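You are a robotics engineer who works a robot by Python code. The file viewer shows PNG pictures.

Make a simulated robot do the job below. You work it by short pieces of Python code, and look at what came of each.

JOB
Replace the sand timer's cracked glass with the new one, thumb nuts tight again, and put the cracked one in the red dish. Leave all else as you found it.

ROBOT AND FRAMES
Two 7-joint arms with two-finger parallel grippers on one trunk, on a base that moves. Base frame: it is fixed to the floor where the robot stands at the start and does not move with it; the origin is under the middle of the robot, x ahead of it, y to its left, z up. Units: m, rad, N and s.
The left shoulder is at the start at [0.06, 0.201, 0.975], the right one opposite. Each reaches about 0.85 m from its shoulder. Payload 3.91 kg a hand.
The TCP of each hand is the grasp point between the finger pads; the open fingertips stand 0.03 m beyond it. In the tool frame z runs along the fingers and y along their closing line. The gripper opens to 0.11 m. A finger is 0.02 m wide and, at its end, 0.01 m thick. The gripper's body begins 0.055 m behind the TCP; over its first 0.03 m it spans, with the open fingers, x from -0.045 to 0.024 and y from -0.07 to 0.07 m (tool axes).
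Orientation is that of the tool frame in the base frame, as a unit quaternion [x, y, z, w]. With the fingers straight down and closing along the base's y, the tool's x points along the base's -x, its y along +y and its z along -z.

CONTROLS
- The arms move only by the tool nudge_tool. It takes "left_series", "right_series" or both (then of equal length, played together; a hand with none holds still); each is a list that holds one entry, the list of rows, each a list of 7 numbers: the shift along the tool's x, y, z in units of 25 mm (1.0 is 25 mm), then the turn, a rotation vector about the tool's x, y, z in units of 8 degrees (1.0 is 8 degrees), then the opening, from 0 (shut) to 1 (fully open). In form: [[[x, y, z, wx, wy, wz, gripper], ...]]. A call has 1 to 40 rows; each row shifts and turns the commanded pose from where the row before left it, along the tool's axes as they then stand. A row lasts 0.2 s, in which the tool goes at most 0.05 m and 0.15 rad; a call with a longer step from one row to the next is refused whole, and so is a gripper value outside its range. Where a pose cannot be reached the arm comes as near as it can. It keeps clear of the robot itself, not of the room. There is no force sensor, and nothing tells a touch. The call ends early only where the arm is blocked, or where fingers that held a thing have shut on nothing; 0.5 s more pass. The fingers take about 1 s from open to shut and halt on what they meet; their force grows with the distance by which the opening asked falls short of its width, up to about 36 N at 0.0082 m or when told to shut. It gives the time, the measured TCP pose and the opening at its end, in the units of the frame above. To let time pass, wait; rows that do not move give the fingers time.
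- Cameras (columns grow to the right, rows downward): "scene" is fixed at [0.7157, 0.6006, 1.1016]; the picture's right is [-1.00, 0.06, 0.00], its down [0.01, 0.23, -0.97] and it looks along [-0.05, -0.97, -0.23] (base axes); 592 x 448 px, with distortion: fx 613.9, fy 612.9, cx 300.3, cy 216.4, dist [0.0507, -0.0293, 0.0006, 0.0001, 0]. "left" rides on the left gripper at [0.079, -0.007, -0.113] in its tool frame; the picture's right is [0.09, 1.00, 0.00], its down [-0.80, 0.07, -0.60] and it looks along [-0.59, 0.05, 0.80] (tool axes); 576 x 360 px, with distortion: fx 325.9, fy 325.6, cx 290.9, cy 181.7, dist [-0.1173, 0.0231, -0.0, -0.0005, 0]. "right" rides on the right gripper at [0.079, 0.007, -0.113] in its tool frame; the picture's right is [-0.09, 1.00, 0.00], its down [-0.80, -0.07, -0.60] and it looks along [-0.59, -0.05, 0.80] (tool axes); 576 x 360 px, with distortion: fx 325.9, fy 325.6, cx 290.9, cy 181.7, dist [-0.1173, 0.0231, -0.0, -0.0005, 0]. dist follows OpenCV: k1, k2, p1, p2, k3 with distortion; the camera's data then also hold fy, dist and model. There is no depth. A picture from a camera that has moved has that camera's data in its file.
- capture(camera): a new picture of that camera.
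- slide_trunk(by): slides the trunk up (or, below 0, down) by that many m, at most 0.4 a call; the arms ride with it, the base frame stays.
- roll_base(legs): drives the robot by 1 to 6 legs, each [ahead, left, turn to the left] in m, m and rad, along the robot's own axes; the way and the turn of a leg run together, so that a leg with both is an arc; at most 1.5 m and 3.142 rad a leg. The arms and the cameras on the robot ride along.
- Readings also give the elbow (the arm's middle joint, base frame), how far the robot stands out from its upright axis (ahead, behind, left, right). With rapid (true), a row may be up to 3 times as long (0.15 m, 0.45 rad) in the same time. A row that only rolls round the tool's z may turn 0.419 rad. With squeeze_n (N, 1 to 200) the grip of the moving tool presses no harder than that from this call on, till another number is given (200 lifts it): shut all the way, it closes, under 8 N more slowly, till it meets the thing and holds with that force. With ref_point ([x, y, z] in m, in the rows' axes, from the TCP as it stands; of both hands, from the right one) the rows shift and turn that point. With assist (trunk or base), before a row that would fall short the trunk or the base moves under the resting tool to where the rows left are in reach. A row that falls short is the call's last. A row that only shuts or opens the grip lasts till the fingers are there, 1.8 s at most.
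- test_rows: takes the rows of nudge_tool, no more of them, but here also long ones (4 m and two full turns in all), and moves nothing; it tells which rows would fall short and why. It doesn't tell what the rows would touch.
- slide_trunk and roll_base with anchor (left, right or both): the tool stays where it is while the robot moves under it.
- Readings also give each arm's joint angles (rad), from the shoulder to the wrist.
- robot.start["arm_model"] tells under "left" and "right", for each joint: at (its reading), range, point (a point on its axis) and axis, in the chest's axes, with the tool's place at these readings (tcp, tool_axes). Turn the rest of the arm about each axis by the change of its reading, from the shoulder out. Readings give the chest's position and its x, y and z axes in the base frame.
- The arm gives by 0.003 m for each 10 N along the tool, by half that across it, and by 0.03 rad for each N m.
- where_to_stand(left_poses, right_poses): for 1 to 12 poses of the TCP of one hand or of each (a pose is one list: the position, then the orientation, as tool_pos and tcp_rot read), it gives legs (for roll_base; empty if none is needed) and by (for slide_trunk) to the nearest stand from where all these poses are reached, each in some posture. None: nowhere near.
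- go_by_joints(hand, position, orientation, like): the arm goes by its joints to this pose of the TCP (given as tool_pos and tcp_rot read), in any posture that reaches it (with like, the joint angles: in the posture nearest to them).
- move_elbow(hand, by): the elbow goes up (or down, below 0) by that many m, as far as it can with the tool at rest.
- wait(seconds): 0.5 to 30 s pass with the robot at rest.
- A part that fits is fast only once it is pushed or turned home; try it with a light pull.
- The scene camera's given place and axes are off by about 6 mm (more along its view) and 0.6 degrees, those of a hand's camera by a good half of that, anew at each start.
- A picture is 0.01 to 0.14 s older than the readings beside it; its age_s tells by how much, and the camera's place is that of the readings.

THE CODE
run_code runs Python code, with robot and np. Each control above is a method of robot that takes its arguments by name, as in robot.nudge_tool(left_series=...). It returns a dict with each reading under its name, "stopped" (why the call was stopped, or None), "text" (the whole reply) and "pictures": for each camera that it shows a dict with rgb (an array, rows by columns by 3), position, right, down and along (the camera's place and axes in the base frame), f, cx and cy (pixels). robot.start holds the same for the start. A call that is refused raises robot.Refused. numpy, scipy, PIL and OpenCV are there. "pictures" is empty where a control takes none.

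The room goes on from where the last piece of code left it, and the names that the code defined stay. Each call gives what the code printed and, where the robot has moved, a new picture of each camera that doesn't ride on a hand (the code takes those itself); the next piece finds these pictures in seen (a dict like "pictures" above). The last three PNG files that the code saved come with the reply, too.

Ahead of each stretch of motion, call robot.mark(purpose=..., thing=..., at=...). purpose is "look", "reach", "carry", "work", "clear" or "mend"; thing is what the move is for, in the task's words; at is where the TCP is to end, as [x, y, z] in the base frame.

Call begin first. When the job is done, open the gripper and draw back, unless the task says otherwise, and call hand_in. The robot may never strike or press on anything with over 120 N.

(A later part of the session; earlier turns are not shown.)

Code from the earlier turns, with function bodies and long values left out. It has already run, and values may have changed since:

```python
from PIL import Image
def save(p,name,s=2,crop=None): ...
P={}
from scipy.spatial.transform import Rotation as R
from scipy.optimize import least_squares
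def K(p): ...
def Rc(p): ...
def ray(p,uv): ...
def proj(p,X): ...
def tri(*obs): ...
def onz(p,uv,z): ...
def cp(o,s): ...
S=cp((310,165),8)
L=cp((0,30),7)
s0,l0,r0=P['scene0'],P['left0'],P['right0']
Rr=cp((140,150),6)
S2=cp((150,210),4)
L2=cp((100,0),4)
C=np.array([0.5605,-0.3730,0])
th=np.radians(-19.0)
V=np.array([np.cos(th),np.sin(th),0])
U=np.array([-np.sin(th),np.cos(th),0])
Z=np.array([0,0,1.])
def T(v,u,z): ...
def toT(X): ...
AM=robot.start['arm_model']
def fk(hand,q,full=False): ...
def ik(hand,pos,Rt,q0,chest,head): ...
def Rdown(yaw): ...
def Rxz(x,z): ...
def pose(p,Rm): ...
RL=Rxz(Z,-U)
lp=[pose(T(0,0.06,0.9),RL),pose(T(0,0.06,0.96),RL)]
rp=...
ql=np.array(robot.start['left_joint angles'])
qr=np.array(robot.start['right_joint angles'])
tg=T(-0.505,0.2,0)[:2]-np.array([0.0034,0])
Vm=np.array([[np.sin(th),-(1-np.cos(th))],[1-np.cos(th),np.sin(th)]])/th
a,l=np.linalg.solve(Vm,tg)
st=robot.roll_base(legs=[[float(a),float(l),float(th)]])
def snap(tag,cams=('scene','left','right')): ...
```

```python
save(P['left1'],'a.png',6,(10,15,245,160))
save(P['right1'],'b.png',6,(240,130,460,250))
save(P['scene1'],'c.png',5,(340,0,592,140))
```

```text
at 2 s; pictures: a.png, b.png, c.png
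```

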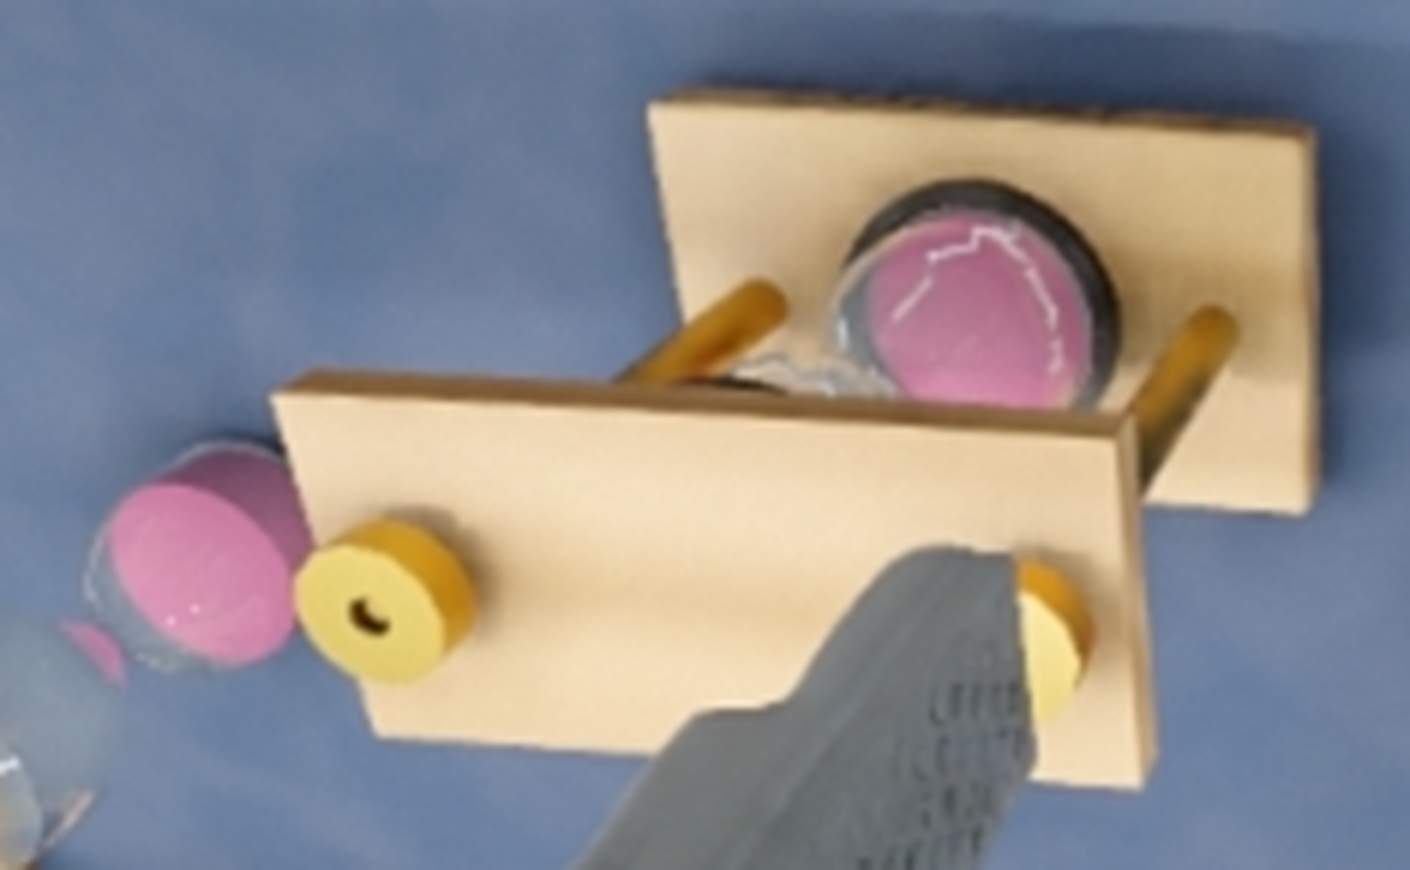

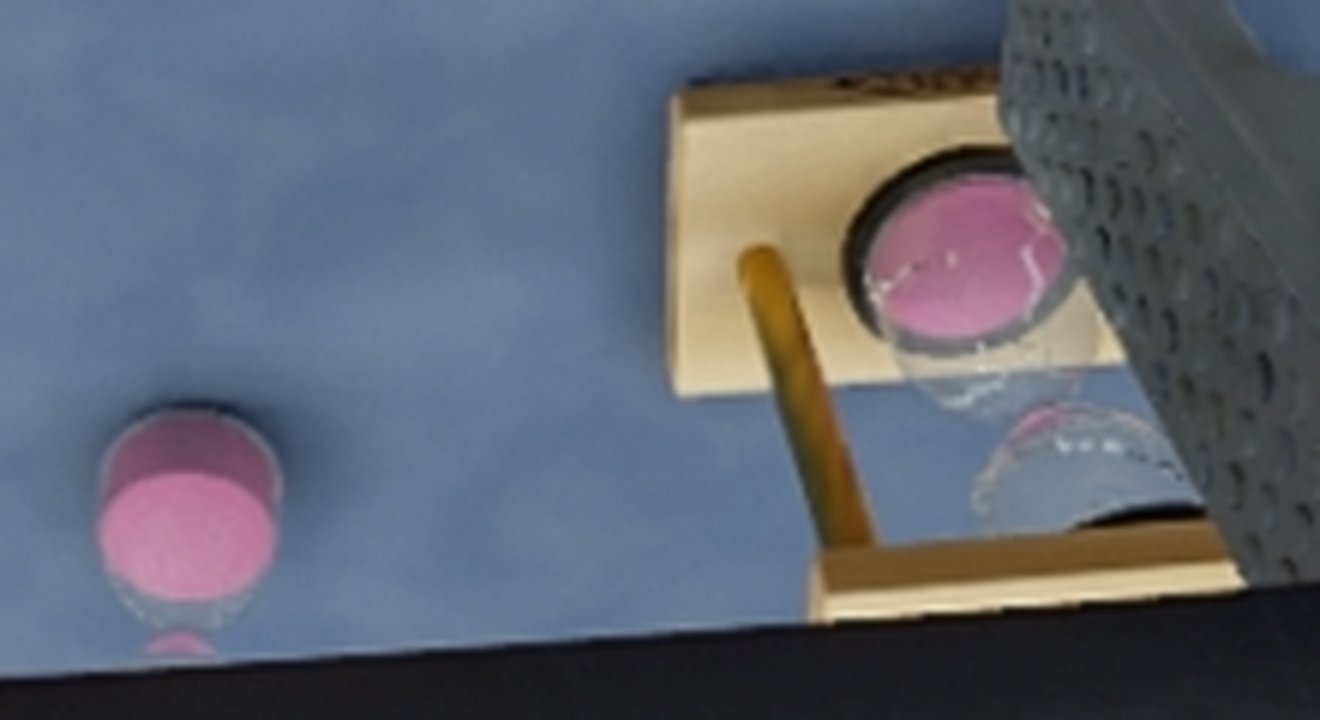

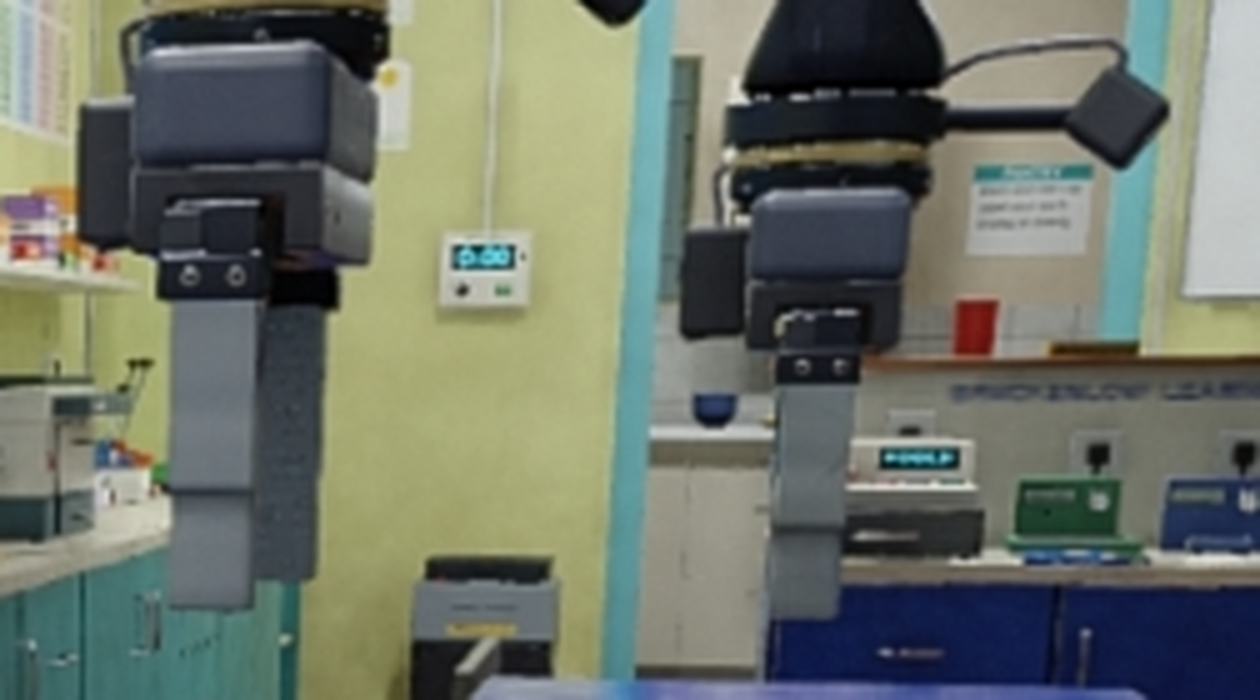

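```python
def tiles(items,name,s=10,cols=2):
    ims=[Image.fromarray(p['rgb']).crop(c).resize(((c[2]-c[0])*s,(c[3]-c[1])*s),Image.BICUBIC) for p,c in items]
    w=max(i.width for i in ims);h=max(i.height for i in ims);rows=(len(ims)+cols-1)//cols
    o=Image.new('RGB',(w*cols,h*rows))
    for k,i in enumerate(ims): o.paste(i,(k%cols*w,k//cols*h))
    o.save(name)
def tool(p,hand=None):
    hand=hand or p['cam'];s=p['st'];return np.array(s[hand+'_tool_pos']),R.from_quat(s[hand+'_tcp_rot']).as_matrix()
for k in ['left0','right0','left1','right1']:
    p=P[k];t,Rm=tool(p)
    print(k,Rm.T@(p['position']-t),(Rm.T@Rc(p)).T.ravel())
    print(proj(p,[t+Rm@np.array([x,y,0.03]) for y in(-.055,.055) for x in(.01,-.01)]).ravel())
tiles([(l0,(140,95,200,165)),(l0,(380,115,440,185)),(r0,(140,120,200,190)),(r0,(390,100,450,170))],'a.png',9)
```

```text
left0 [ 0.0775 -0.0085 -0.1124] [ 0.0889  0.996  -0.0007 -0.8003  0.071  -0.5953 -0.5929  0.0535  0.8035]
[180.5943 110.1195 184.547  146.3191 406.6555 128.5672 395.8019 162.3118]
right0 [ 0.0777  0.008  -0.1139] [-0.0883  0.9961  0.0022 -0.8    -0.0695 -0.596  -0.5935 -0.0544  0.803 ]
[177.25   126.9871 187.8887 160.5942 401.5604 109.0616 397.6055 145.0151]
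left1 [ 0.0786 -0.0076 -0.1132] [ 0.0887  0.9961 -0.0023 -0.8012  0.0699 -0.5943 -0.5918  0.0546  0.8043]
[178.9992 112.0406 183.0359 147.8755 403.4306 130.0193 392.8635 163.4731]
right1 [ 0.0766  0.0078 -0.1133] [-0.0894  0.996   0.0012 -0.8001 -0.0711 -0.5957 -0.5932 -0.0542  0.8032]
[176.6465 125.8711 187.4268 159.7837 402.5837 107.4395 398.594  143.7461]
at 2 s; pictures: a.png
```

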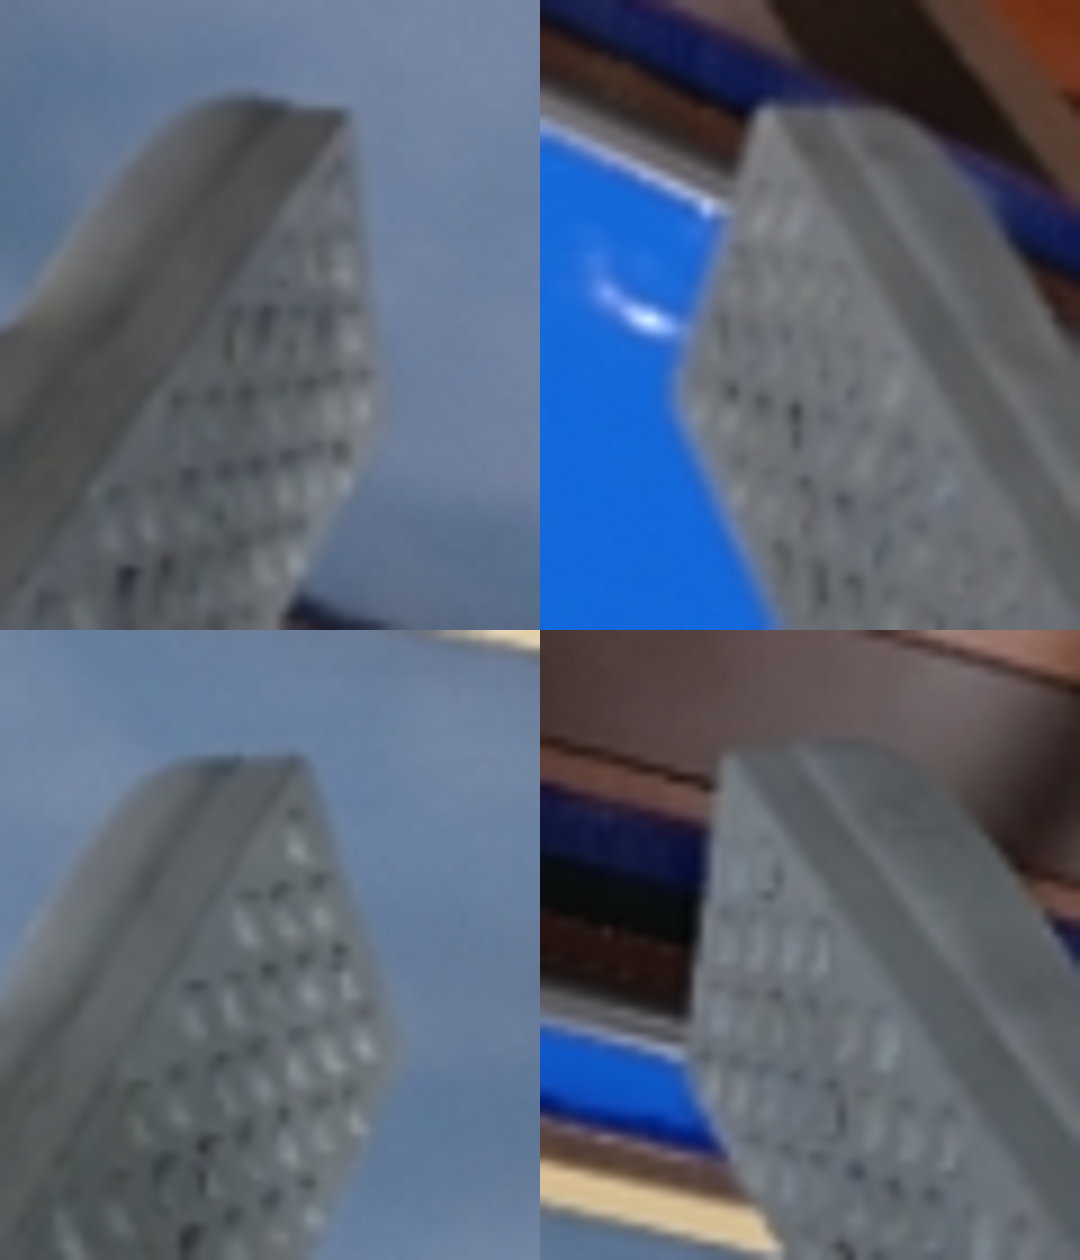

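```python
OBS=[]
def add(k,f,**kw):
    for n,xy in kw.items(): OBS.append((k,n,f(*xy)))
# names: b=base top, t=top plate top, n/f near/far, p/m +u/-u
add('scene0',S,bfp=(137,990),bnp=(552,1030),bnm=(650,820),nutp=(371,203),nutm=(463,116),tnp=(510,300),tfp=(202,283),tnm=(613,178),tfm=(335,163),Bnp=(550,1100),Bfp=(138,1060),Tnp=(508,358),Tfp=(203,340))
add('left0',L,bfp=(716,752),bnp=(757,418),bnm=(75,165),bfm=(88,520),nutp=(143,997),tnp=(298,832),tfp=(305,1115),Bnp=(790,393),Tnp=(340,790))
add('right0',Rr,bnp=(1167,272),bnm=(632,162),bfm=(583,403))
add('left1',cp((10,15),6),bnm=(648,104),bnp=(1302,141),bfp=(1305,514),tnm=(272,395),tnp=(1117,439),tfp=(1143,788),tfm=(376,735),nutm=(369,615),Tnp=(1136,415))
add('right1',cp((240,130),6),bnm=(682,122),bfm=(679,397),tnm=(826,594),Tnm=(818,551))
TIP={'left':[(178.6,106.6),(182.3,141.8),(404.2,126.3),(394.2,158.8)],'right':[(173.4,133.4),(184.3,166.2),(409.8,113.1),(406,148.2)]}
f7=cp((460,0),7);f5=cp((340,0),5)
HOBS=[('scene0','left',(0,.065,.03),f7(591,945)),('scene0','left',(0,-.055,.03),f7(273,878)),('scene0','right',(0,-.055,.03),f7(420,865)),('scene1','left',(0,.065,.03),f5(209,607)),('scene1','right',(0,.065,.03),f5(806,617))]
def orth(M): a,_,b=np.linalg.svd(M);return a@b
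MP={'left':np.array([.079,-.007,-.113]),'right':np.array([.079,.007,-.113])}
MR={'left':orth(np.array([[.0888,.996,0],[-.8004,.0704,-.5953],[-.5929,.0542,.8035]]).T),'right':orth(np.array([[-.0888,.996,0],[-.8004,-.0704,-.5953],[-.5929,-.0542,.8035]]).T)}
def mk(p,pos,Rm):
    q=dict(p);q['position']=pos;q['right'],q['down'],q['along']=Rm.T;return q
def corr(p,c,n=None):
    R0=Rc(p);pos=p['position']+R0@c[:3];Rm=R0@R.from_rotvec(c[3:]).as_matrix()
    if n is not None: pos=pos+n[:3];Rm=R.from_rotvec(n[3:]).as_matrix()@Rm
    return mk(p,pos,Rm)
GN=['cx','cy','yaw','bl','bw','bz','tl','tw','tz','tt','rs','nz','fz']
G=dict(zip(GN,[.5605,-.373,th,.07,.041,.767,.07,.03,.91,.01,.0525,.924,.752]))
def gp(g,n):
    v=np.array([np.cos(g['yaw']),np.sin(g['yaw']),0]);u=np.array([-v[1],v[0],0]);c=np.array([g['cx'],g['cy'],0])
    su=1 if n[-1]=='p' else -1
    if n[:3]=='nut': return c+su*g['rs']*u+g['nz']*Z
    sv=1 if n[1]=='f' else -1
    if n[0] in 'bB': return c+su*g['bl']*u+sv*g['bw']*v+Z*(g['bz'] if n[0]=='b' else g['fz'])
    return c+su*g['tl']*u+sv*g['tw']*v+Z*(g['tz'] if n[0]=='t' else g['tz']-g['tt'])
def BA(pn=0.0005,rn=0.001,verbose=True):
    global G,CAL,PN
    pics=sorted({k for k,_,_ in OBS if not k.startswith('scene')});cams=['scene','left','right']
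    def un(x):
        g=dict(zip(GN,x[:13]));cal={c:x[13+6*i:19+6*i] for i,c in enumerate(cams)};n={k:x[31+6*i:37+6*i] for i,k in enumerate(pics)};return g,cal,n
    def f(x):
        g,cal,n=un(x);r=[];cc={k:corr(P[k],cal[P[k]['cam']],n.get(k)) for k in {o[0] for o in OBS}|{o[0] for o in HOBS}}
        for k,nm,uv in OBS: r.append((proj(cc[k],gp(g,nm))[0]-uv)/0.5)
        for k,h,pt,uv in HOBS:
            t,Rm=tool(P[k],h);r.append((proj(cc[k],t+Rm@pt)[0]-uv)/1.0)
        for h in TIP:
            q=corr(mk(P[h+'0'],MP[h],MR[h]),cal[h]);r.append(((proj(q,[[x_,y,0.03] for y in(-.055,.055) for x_ in(.0095,-.0095)])-TIP[h])/1.0).ravel())
        r.append(cal['scene']/[.006,.006,.012,.01,.01,.01])
        for h in TIP: r.append(cal[h]/[.0035,.0035,.007,.006,.006,.006])
        for k in pics: r.append(n[k]/([pn]*3+[rn]*3))
        return np.concatenate(r)
    x0=np.r_[[G[k] for k in GN],np.zeros(18+6*len(pics))]
    s=least_squares(f,x0,x_scale=0.001);G,CAL,PN=un(s.x)
    sd=np.sqrt(np.diag(np.linalg.inv(s.jac.T@s.jac)))
    if verbose:
        print('cost',s.cost,len(s.fun)-len(s.x));print({k:(round(float(G[k]),4),round(float(sd[i]),4)) for i,k in enumerate(GN)});print(CAL)
        print([(k,n,(s.fun[2*i:2*i+2]*.5).round(1)) for i,(k,n,_) in enumerate(OBS) if np.abs(s.fun[2*i:2*i+2]).max()>2])
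        i=2*len(OBS);print(s.fun[i:i+2*len(HOBS)+16].round(1))
BA()
def CP(k): return corr(P[k],CAL[P[k]['cam']],PN.get(k))
```

```text
cost 13.826306733976345 89
{'cx': (0.5575, 0.0008), 'cy': (-0.3661, 0.0008), 'yaw': (-0.3387, 0.0027), 'bl': (0.0691, 0.0003), 'bw': (0.0411, 0.0002), 'bz': (0.7736, 0.0014), 'tl': (0.0659, 0.0003), 'tw': (0.0298, 0.0002), 'tz': (0.9178, 0.0009), 'tt': (0.0112, 0.0005), 'rs': (0.0501, 0.0004), 'nz': (0.9321, 0.0009), 'fz': (0.7593, 0.0015)}
{'scene': array([ 0.0046, -0.0067, -0.0098,  0.0002, -0.0009,  0.0055]), 'left': array([ 0.0001,  0.0027,  0.0011,  0.001 , -0.0033, -0.0037]), 'right': array([-0.0001, -0.0019,  0.0084, -0.0004, -0.0003,  0.0031])}
[]
[ 0.7 -0.2 -0.1 -0.8 -0.1 -0.4  0.3  0.1 -0.5  0.2  0.1  0.6  0.2 -0.1 -0.1 -0.  -0.3 -0.3  0.1 -0.7  0.2 -0.2  0.1 -0.  -0.5  0.6]
at 2 s; pictures: none, as the robot has not moved
```

```python
def setframe():
    global C,th,V,U
    C=np.array([G['cx'],G['cy'],0]);th=G['yaw'];V=np.array([np.cos(th),np.sin(th),0]);U=np.array([-np.sin(th),np.cos(th),0])
setframe()
def campose(p):  # tool pose implied by a hand picture
    h=p['cam'];Rm=Rc(p)@MR[h].T;return p['position']-Rm@MP[h],Rm
CMD={}
for h in('left','right'):
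    a,Ra=tool(P[h+'1']);b,Rb=campose(P[h+'1']);CMD[h]=[(a+b)/2,orth(Ra+Rb),0.11]
def ease(t): t=np.clip(t,0,1);return t*t*(3-2*t)
def curve(pts,r=0.03):
    pts=[np.array(p,float) for p in pts];out=[pts[0]]
    for a,b,c in zip(pts,pts[1:],pts[2:]):
        la,lc=np.linalg.norm(a-b),np.linalg.norm(c-b)
        p0=b+(a-b)/la*min(r,la/2);p2=b+(c-b)/lc*min(r,lc/2)
        out+=[(1-t)**2*p0+2*t*(1-t)*b+t*t*p2 for t in np.linspace(0,1,12)]
    out=np.array(out+[pts[-1]]);s=np.r_[0,np.cumsum(np.linalg.norm(np.diff(out,axis=0),axis=1)+1e-9)]
    return (lambda t:np.array([np.interp(t*s[-1],s,out[:,i]) for i in range(3)])),s[-1]
def seg(s0_,pts=None,Rt=None,yaw=None,w=None,n=5,rot=(0,1),gr=(0,1),r=0.03,e=ease):
    p0,R0,w0=s0_;f,_=curve([p0]+(list(pts) if pts is not None else [p0]),r)
    rv=np.zeros(3)
    if yaw is not None: 
        Ry=R.from_rotvec(Z*yaw).as_matrix()
    else: yaw=0;Ry=np.eye(3)
    if Rt is not None: rv=R.from_matrix((Ry@R0).T@Rt).as_rotvec()
    w=w0 if w is None else w;out=[]
    for i in range(1,n+1):
        t=e(i/n);a=e(np.clip((i/n-rot[0])/(rot[1]-rot[0]),0,1));g=np.clip((i/n-gr[0])/(gr[1]-gr[0]),0,1)
        out.append([f(t),R.from_rotvec(Z*yaw*a).as_matrix()@R0@R.from_rotvec(rv*a).as_matrix(),w0+(w-w0)*g])
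    return out
def rows(h,tr):
    p,Rm,_=CMD[h];o=[]
    for q,Rq,w in tr:
        o.append([float(x) for x in np.r_[np.round(Rm.T@(q-p)/0.025,7),np.round(R.from_matrix(Rm.T@Rq).as_rotvec()/np.radians(8),7),np.clip(w/0.11,0,1)]]);p,Rm=q,Rq
    return o
HIST=[]
def err(h,s=None):
    s=s or st;return np.array(s[h+'_tool_pos'])-CMD[h][0],R.from_matrix(R.from_quat(s[h+'_tcp_rot']).as_matrix()@CMD[h][1].T).as_rotvec()
def tv(d): return np.array([d@V,d@U,d[2]])
def show():
    print('t',st['t'],'stopped',st['stopped'],'chest',st['chest position'])
    for h in('left','right'):
        a,b=err(h);print(h,'cmd',toT(CMD[h][0]),'err mm',(tv(a)*1e3).round(1),'mrad',(tv(b)*1e3).round(0),'w',st[h+'_grip_width'],'q',st[h+'_joint angles'])
def play(left=None,right=None,test=False,**kw):
    global st
    tr={h:list(t) for h,t in(('left',left),('right',right)) if t};n=max(map(len,tr.values()))
    for h in tr: tr[h]+=[tr[h][-1]]*(n-len(tr[h]))
    a={h+'_series':[rows(h,t)] for h,t in tr.items()}
    if test:
        for k,v in a.items(): v=np.array(v[0]);print(k,len(v),'max step',np.linalg.norm(v[:,:3],axis=1).max()*.025,np.linalg.norm(v[:,3:6],axis=1).max()*np.radians(8))
        print(robot.test_rows(**a)['text']);return
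    st=robot.nudge_tool(**a,**kw)
    for h in tr: CMD[h]=list(tr[h][-1])
    HIST.append(({h:list(CMD[h]) for h in CMD},{k:v for k,v in st.items() if k!='pictures'}))
    if st['stopped']: print(st['text'])
    show()
RL=Rxz(Z,-U)
tl=seg(CMD['left'],[T(0,0.17,0.915),T(0,0.118,0.9095)],Rt=RL,w=0.076,n=22,r=0.08)
Y0m=-2.55
trr=seg(CMD['right'],[T(0,-0.05,1.04),T(0,-0.05,0.982)],Rt=Rdown(th+Y0m),yaw=Y0m,w=0.034,n=26)
play(tl,trr,test=True)
ch=np.array(st['chest position']);hd=st['robot x, y, heading'][2]
print(ik('right',T(0,-0.05,0.95),Rdown(th),qr,ch,hd)[0],ik('right',T(0,0.05,0.95),Rdown(th),qr,ch,hd)[0])
```

```text
left_series 26 max step 0.014611730297075746 0.1424383118013446
right_series 26 max step 0.015828595562083398 0.14676438821516533
every row is in reach
[ 0.0463  0.4898  0.1536  1.473  -0.4436  1.25    0.2446] [-0.1539  0.5737  0.1655  1.4611 -0.4458  1.2545  0.4669]
at 2 s; pictures: scene
```

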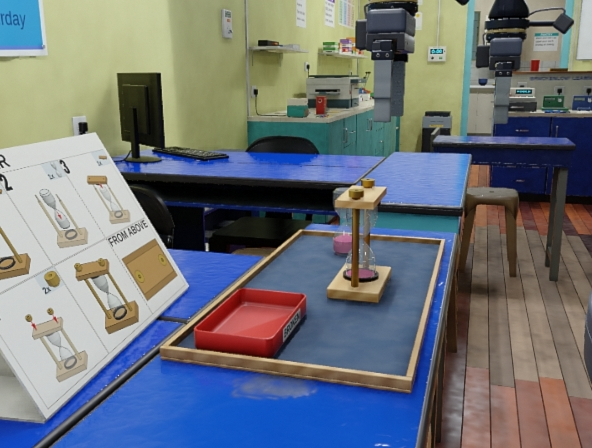

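```python
def handpts(s):
    p,Rm,w=s;L_=[[x,y*(w/2+.012),z] for x in(-.01,.01) for y in(-1,1) for z in(.03,0,-.04)]+[[x,y,z] for x in(-.045,.028) for y in(-.07,0,.07) for z in(-.055,-.11)]+[[.115,y,z] for y in(-.03,.03) for z in(-.118,-.16)]
    return np.array([toT(p+Rm@np.array(a)) for a in L_])
def boxd(X,lo,hi): return np.linalg.norm(np.maximum(0,np.maximum(np.array(lo)-X,X-np.array(hi))),axis=1).min()
d=[round(boxd(handpts(s),(-.03,-.066,.76),(.03,.066,.932)),3) for s in tl];print(d)
if min(d)>0.018:
    robot.mark(purpose='reach',thing="thumb nut (right hand) and the sand timer's top plate (left hand)",at=list(map(float,trr[-1][0])))
    play(tl,trr);snap('2')
    for h in('left','right'): print(h,(tv(campose(P[h+'2'])[0]-CMD[h][0])*1e3).round(1))
    save(P['left2'],'left.png',2);save(P['right2'],'right.png',2)
```

```text
[np.float64(0.121), np.float64(0.119), np.float64(0.115), np.float64(0.11), np.float64(0.103), np.float64(0.096), np.float64(0.089), np.float64(0.081), np.float64(0.072), np.float64(0.064), np.float64(0.058), np.float64(0.053), np.float64(0.05), np.float64(0.049), np.float64(0.048), np.float64(0.047), np.float64(0.043), np.float64(0.039), np.float64(0.035), np.float64(0.032), np.float64(0.031), np.float64(0.03)]
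t 7.7 stopped None chest [0.1481, -0.0208, 0.9751]
left cmd [0.     0.118  0.9095] err mm [ 1.4  2.4 -1.1] mrad [ 3. -0. -4.] w 0.075 q [0.093, 1.014, 0.258, 1.604, 1.29, 1.065, 0.611]
right cmd [ 0.    -0.05   0.982] err mm [-0.2  0.8  0.7] mrad [2. 5. 4.] w 0.0342 q [0.012, 0.447, 0.143, 1.426, -0.419, 1.342, 2.775]
left [ 1.2  1.4 -1.2]
right [-0.9  1.3 -0.2]
at 8 s; pictures: scene, left.png, right.png
```

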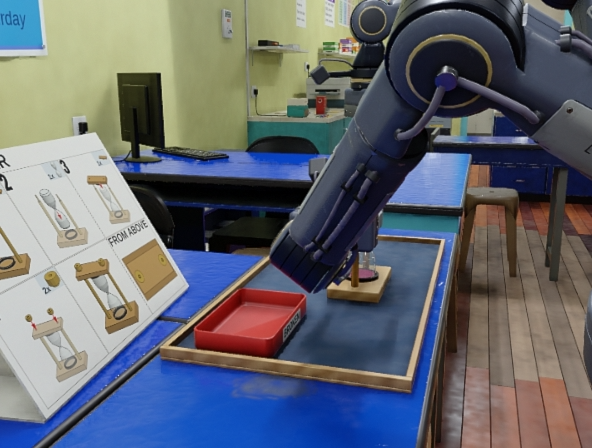

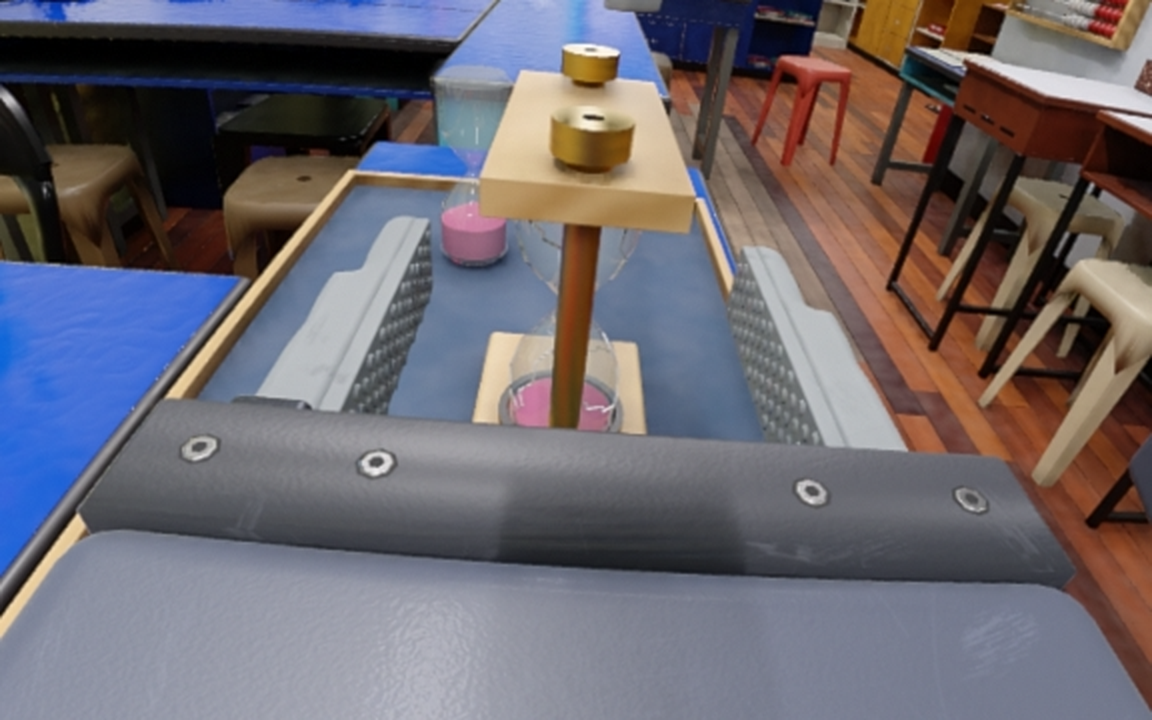

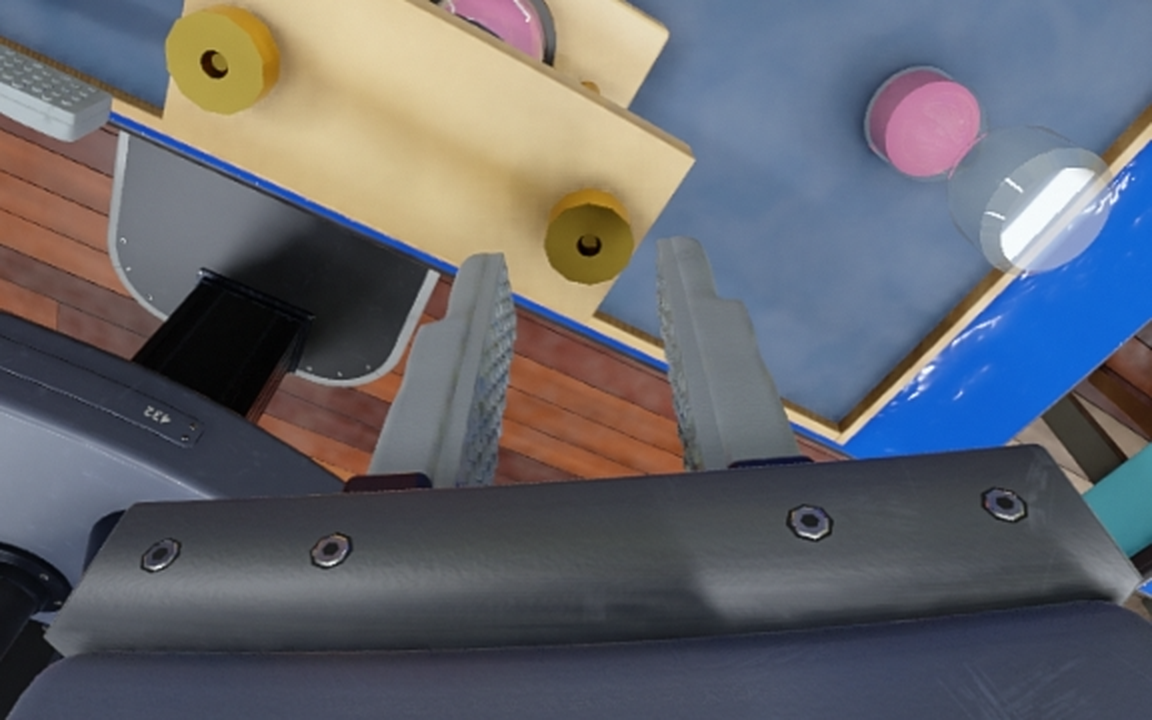

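```python
save(P['left2'],'a.png',7,(200,0,385,190))
save(P['right2'],'b.png',8,(230,0,370,170))
tiles([(P['right2'],(20,0,160,110)),(P['right2'],(425,28,565,138))],'c.png',7,1)
```

```text
at 8 s; pictures: a.png, b.png, c.png
```

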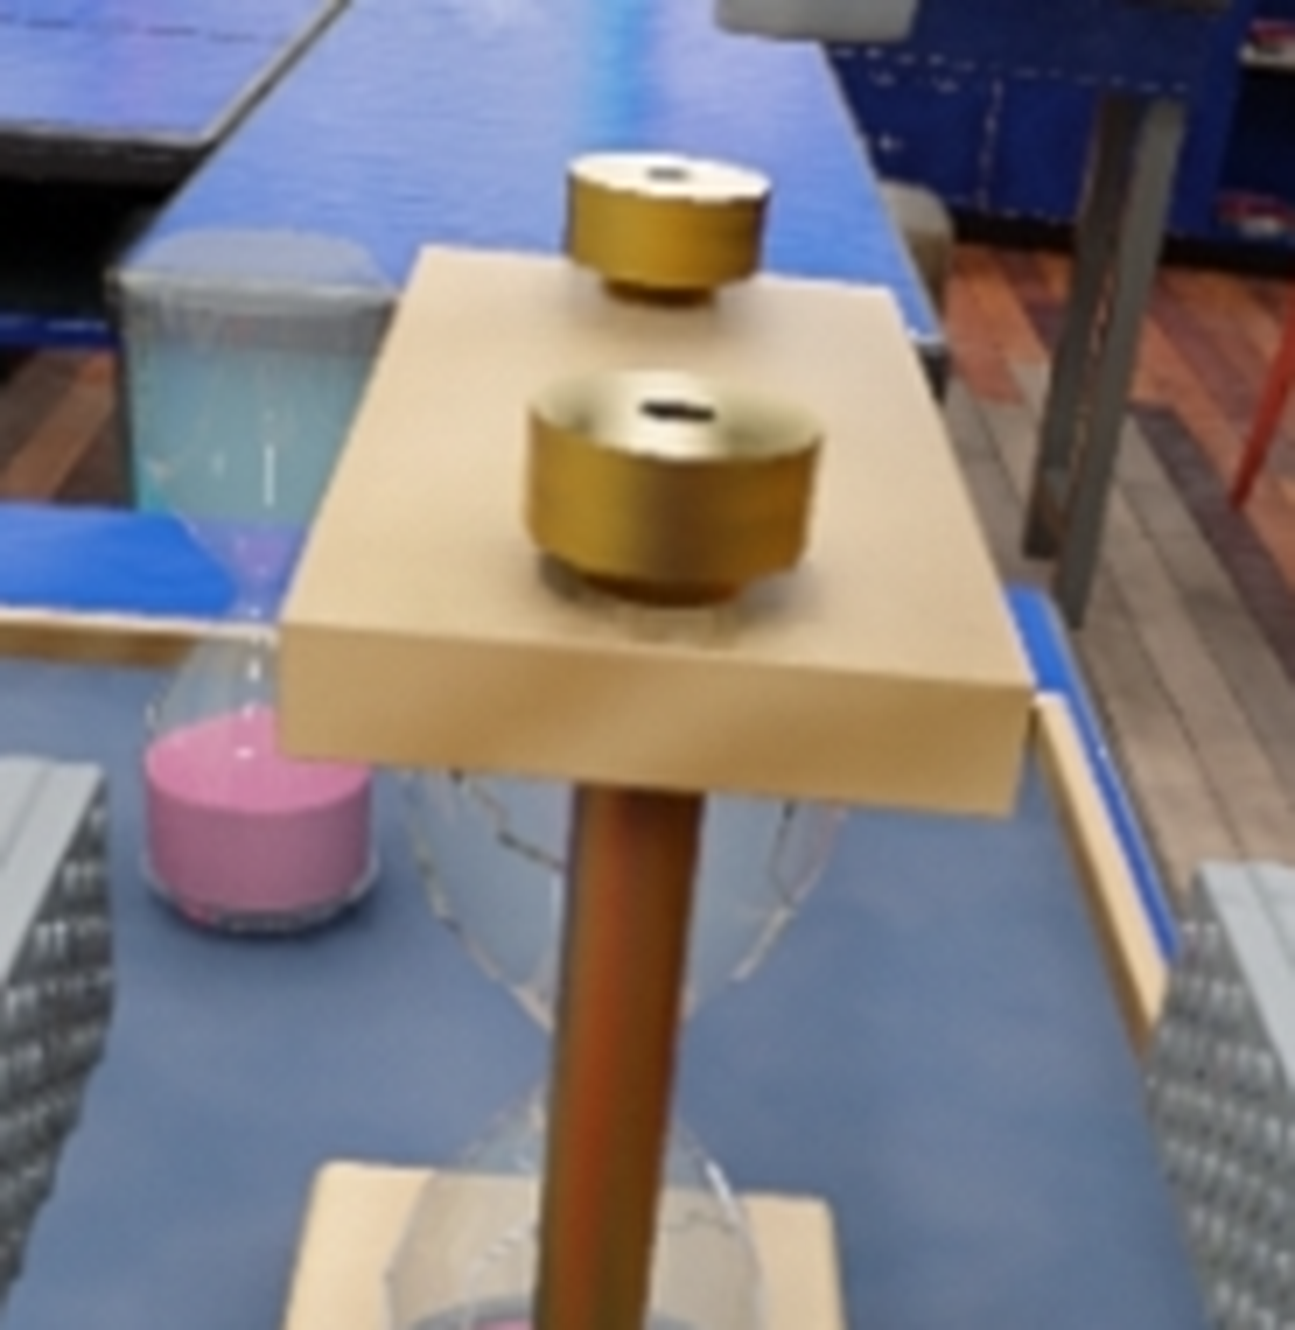

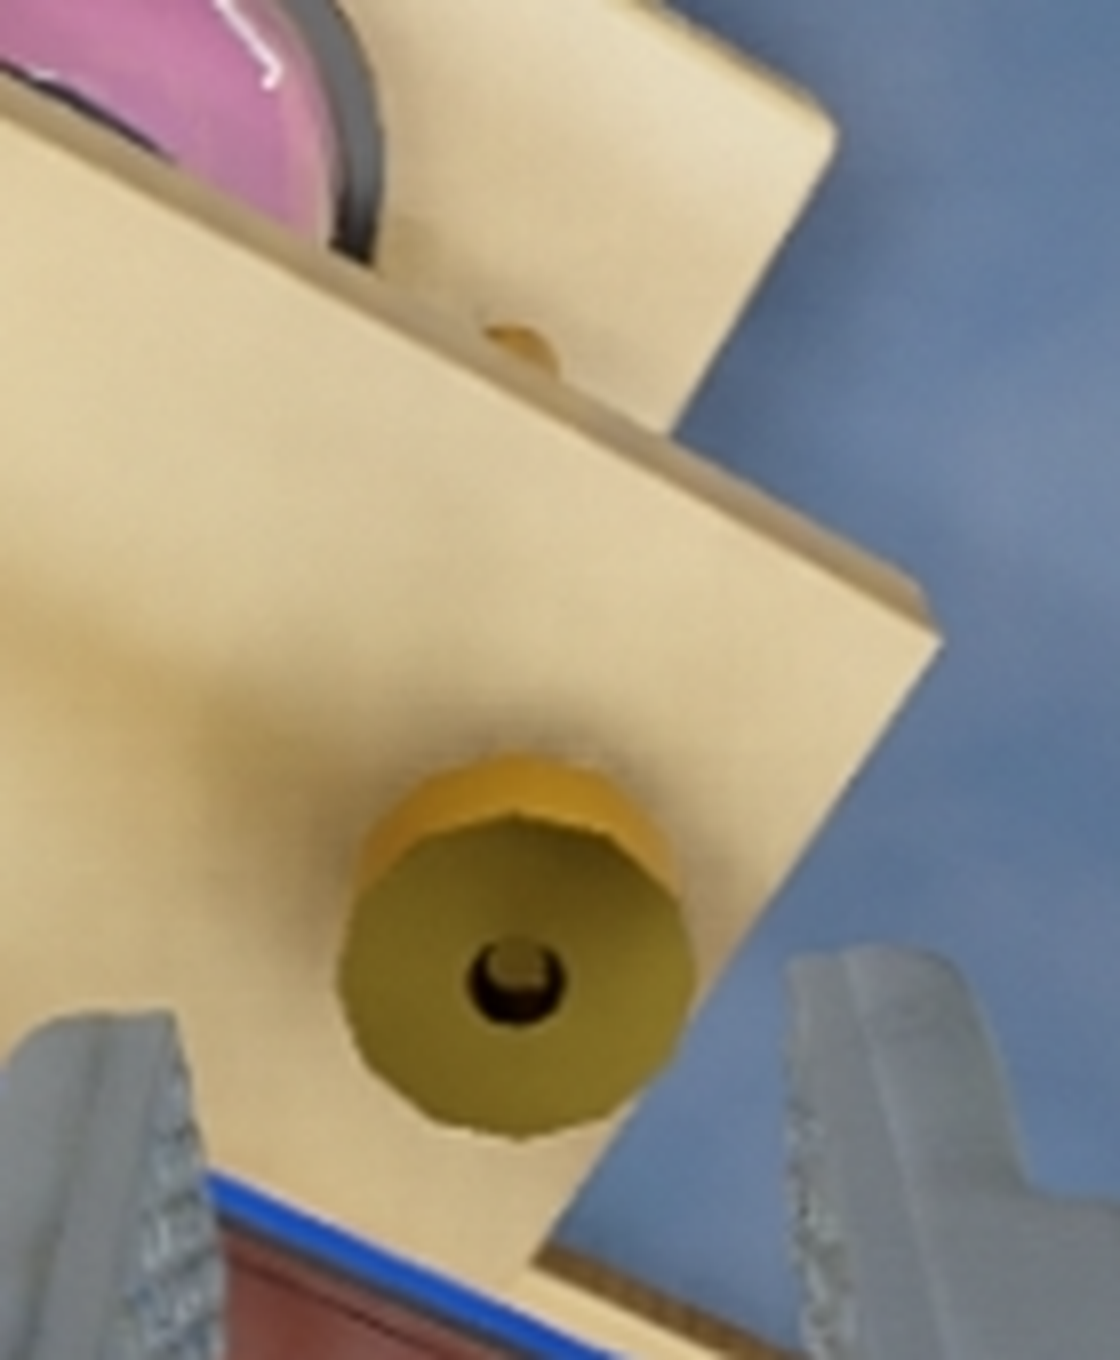

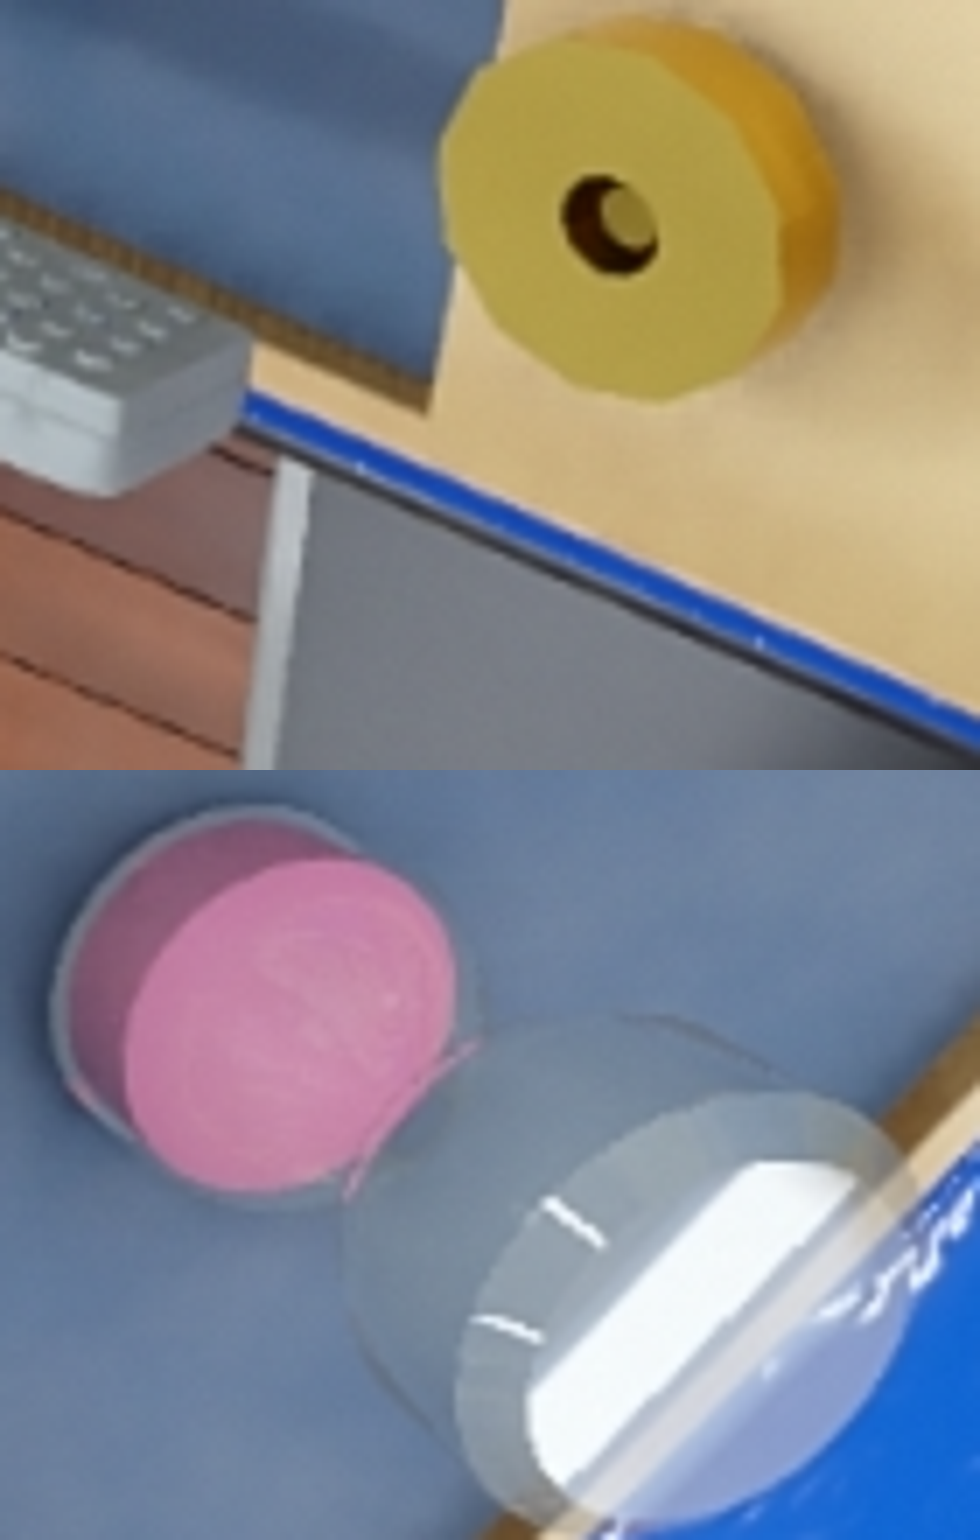

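```python
fl=cp((200,0),7);fr=cp((230,0),8);fr2=cp((20,0),7)
add('left2',fl,tfm=(421,245),tnm=(890,288),tfp=(282,622),tnp=(1035,688),Tfp=(280,753),Tnp=(1013,816),nutm=(668,175),nutp=(677,410),bfm=(320,1161),bnm=(830,1201))
add('right2',fr,bfm=(838,137),tfm=(944,642),nutm=(517,978),Tfm=(918,580))
add('right2',fr2,nutp=(610,224))
BA();setframe()
def TC(h): return corr(mk(P[h+'0'],MP[h],MR[h]),CAL[h])
print(proj(TC('left'),[[.0095,-.0378,.03],[.0095,.0378,.03]]),fl(103,766),fl(1200,862))
print(proj(TC('right'),[[.0095,-.0171,.03],[.0095,.0171,.03]]),fr(174,1011),fr(789,958))
def tp(k):
    h=P[k]['cam'];c=CP(k);m=TC(h);Rm=Rc(c)@Rc(m).T;return c['position']-Rm@m['position'],Rm
for h in('left','right'):
    t,Rm=tp(h+'2');print(h,toT(t),toT(CMD[h][0]),tv(R.from_matrix(Rm@CMD[h][1].T).as_rotvec()),PN[h+'2'])
t,Rm=tp('left2');print(proj(CP('right2'),[t+Rm@[.0095,.0378,.03],t+Rm@[-.0095,.0378,.03]]),fr2(122,400),fr2(250,327))
print('left rot vs ideal',tv(R.from_matrix(Rm@Rxz(Z,-U).T).as_rotvec()))
c=CP('right2');print('nut edge',[toT(onz(c,fr(*a),G['nz'])) for a in[(335,980),(697,975),(517,811),(522,1141),(467,978),(567,978)]])
print('stud top',[toT(onz(c,fr(517,960),z)) for z in(G['nz']-.002,G['nz']-.004)],toT(onz(c,fr(517,978),G['nz'])))
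print('stud top p',[toT(onz(c,fr2(630,217),z)) for z in(G['nz']-.002,G['nz']-.004)],toT(onz(c,fr2(610,224),G['nz'])))
cl=CP('left2')
def onu(p,uv,u):
    o,d=ray(p,uv);return o+d*((u-(o-C)@U)/(d@U))
print('nut front',[toT(onu(cl,fl(*a),.061)) for a in[(672,461),(660,586)]],'collar',[toT(onu(cl,fl(*a),-.05)) for a in[(600,283),(720,292)]])
```

```text
cost 28.13709145747861 119
{'cx': (0.5574, 0.0003), 'cy': (-0.3665, 0.0004), 'yaw': (-0.3395, 0.0016), 'bl': (0.0691, 0.0002), 'bw': (0.041, 0.0002), 'bz': (0.7759, 0.0007), 'tl': (0.0657, 0.0002), 'tw': (0.0296, 0.0001), 'tz': (0.919, 0.0004), 'tt': (0.0112, 0.0002), 'rs': (0.0496, 0.0002), 'nz': (0.9332, 0.0005), 'fz': (0.7613, 0.0009)}
{'scene': array([ 0.006 , -0.0063, -0.006 ,  0.0023, -0.0018,  0.0071]), 'left': array([ 0.0005,  0.0024,  0.0005, -0.0022, -0.0054, -0.0039]), 'right': array([-0.0001, -0.002 ,  0.0074, -0.0027, -0.0008,  0.0059])}
[]
[ 1.2 -0.3  0.1 -0.7  0.2 -0.1 -0.1  0.5 -0.2  0.5  0.4  0.4  0.5 -0.5 -0.5 -0.4 -0.6 -0.7  0.7 -0.4  0.8 -0.2 -0.7 -0.3 -1.2  0.1]
[[214.5245 109.4941]
 [370.1013 122.6275]] (214.28571428571428, 109.0) (371.0, 122.71428571428571)
[[252.6306 125.4012]
 [326.7025 119.0155]] (251.3125, 125.9375) (328.1875, 119.3125)
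left [0.0005 0.1206 0.9076] [-0.0001  0.1184  0.9095] [ 0.0022 -0.0011 -0.0028] [-0.0003  0.0009 -0.0005  0.001  -0.0001 -0.0006]
right [-0.0006 -0.0484  0.9823] [ 0.0001 -0.0496  0.982 ] [0.0018 0.0044 0.0042] [ 0.0002 -0.0002  0.0005 -0.0003 -0.0002 -0.0001]
[[35.3417 55.3843]
 [55.3525 45.9598]] (37.0, 56.714285714285715) (55.285714285714285, 46.285714285714285)
left rot vs ideal [ 0.0022 -0.0011 -0.0021]
nut edge [array([-0.0058, -0.0392,  0.9332]), array([ 0.006 , -0.0598,  0.9332]), array([ 0.0103, -0.0439,  0.9332]), array([-0.0105, -0.0558,  0.9332]), array([-0.0015, -0.0467,  0.9332]), array([ 0.0017, -0.0524,  0.9332])]
stud top [array([ 0.0004, -0.0494,  0.9312]), array([-0.0005, -0.0499,  0.9292])] [ 0.0001 -0.0496  0.9332]
stud top p [array([0.0002, 0.0491, 0.9312]), array([-0.0007,  0.0498,  0.9292])] [-0.0001  0.0495  0.9332]
nut front [array([0.0005, 0.061 , 0.9325]), array([0.0005, 0.061 , 0.9226])] collar [array([ 0.007 , -0.05  ,  0.9198]), array([-0.0074, -0.05  ,  0.9201])]
at 8 s; pictures: none, as the robot has not moved
```

```python
def rebase(h,t,Rm): CMD[h]=[t,Rm,CMD[h][2]]
for h in('left','right'): rebase(h,*tp(h+'2'))
RL=Rxz(Z,-U);ZN=0.9513;RS=0.0496
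tl=seg(CMD['left'],[T(0,0.09,0.9105),T(0,0.052,0.9105)],Rt=RL,w=0.068,n=7,rot=(0,.5))
trr=seg(CMD['right'],[T(0,-RS,ZN)],Rt=Rdown(th-np.radians(135)),n=7)
tl+=[[tl[-1][0],tl[-1][1],w] for w in(0.064,0.060,0.055,0.04,0.04)]
robot.mark(purpose='reach',thing="sand timer's top plate (to steady it) and first thumb nut",at=list(map(float,tl[-1][0])))
play(tl,trr);snap('3')
save(P['left3'],'left.png',4,(160,0,420,230));save(P['right3'],'right.png',2)
```

```text
t 10.9 stopped None chest [0.1483, -0.0211, 0.9751]
left cmd [0.     0.052  0.9105] err mm [-0.5 -0.1  1.7] mrad [-2.  2.  2.] w 0.0597 q [-0.014, 1.091, 0.321, 1.55, 1.377, 0.944, 0.59]
right cmd [-0.     -0.0496  0.9513] err mm [0.6 1.1 1.7] mrad [ 3. -5. -4.] w 0.0342 q [0.049, 0.468, 0.159, 1.489, -0.445, 1.248, 2.611]
at 11 s; pictures: scene, left.png, right.png
```

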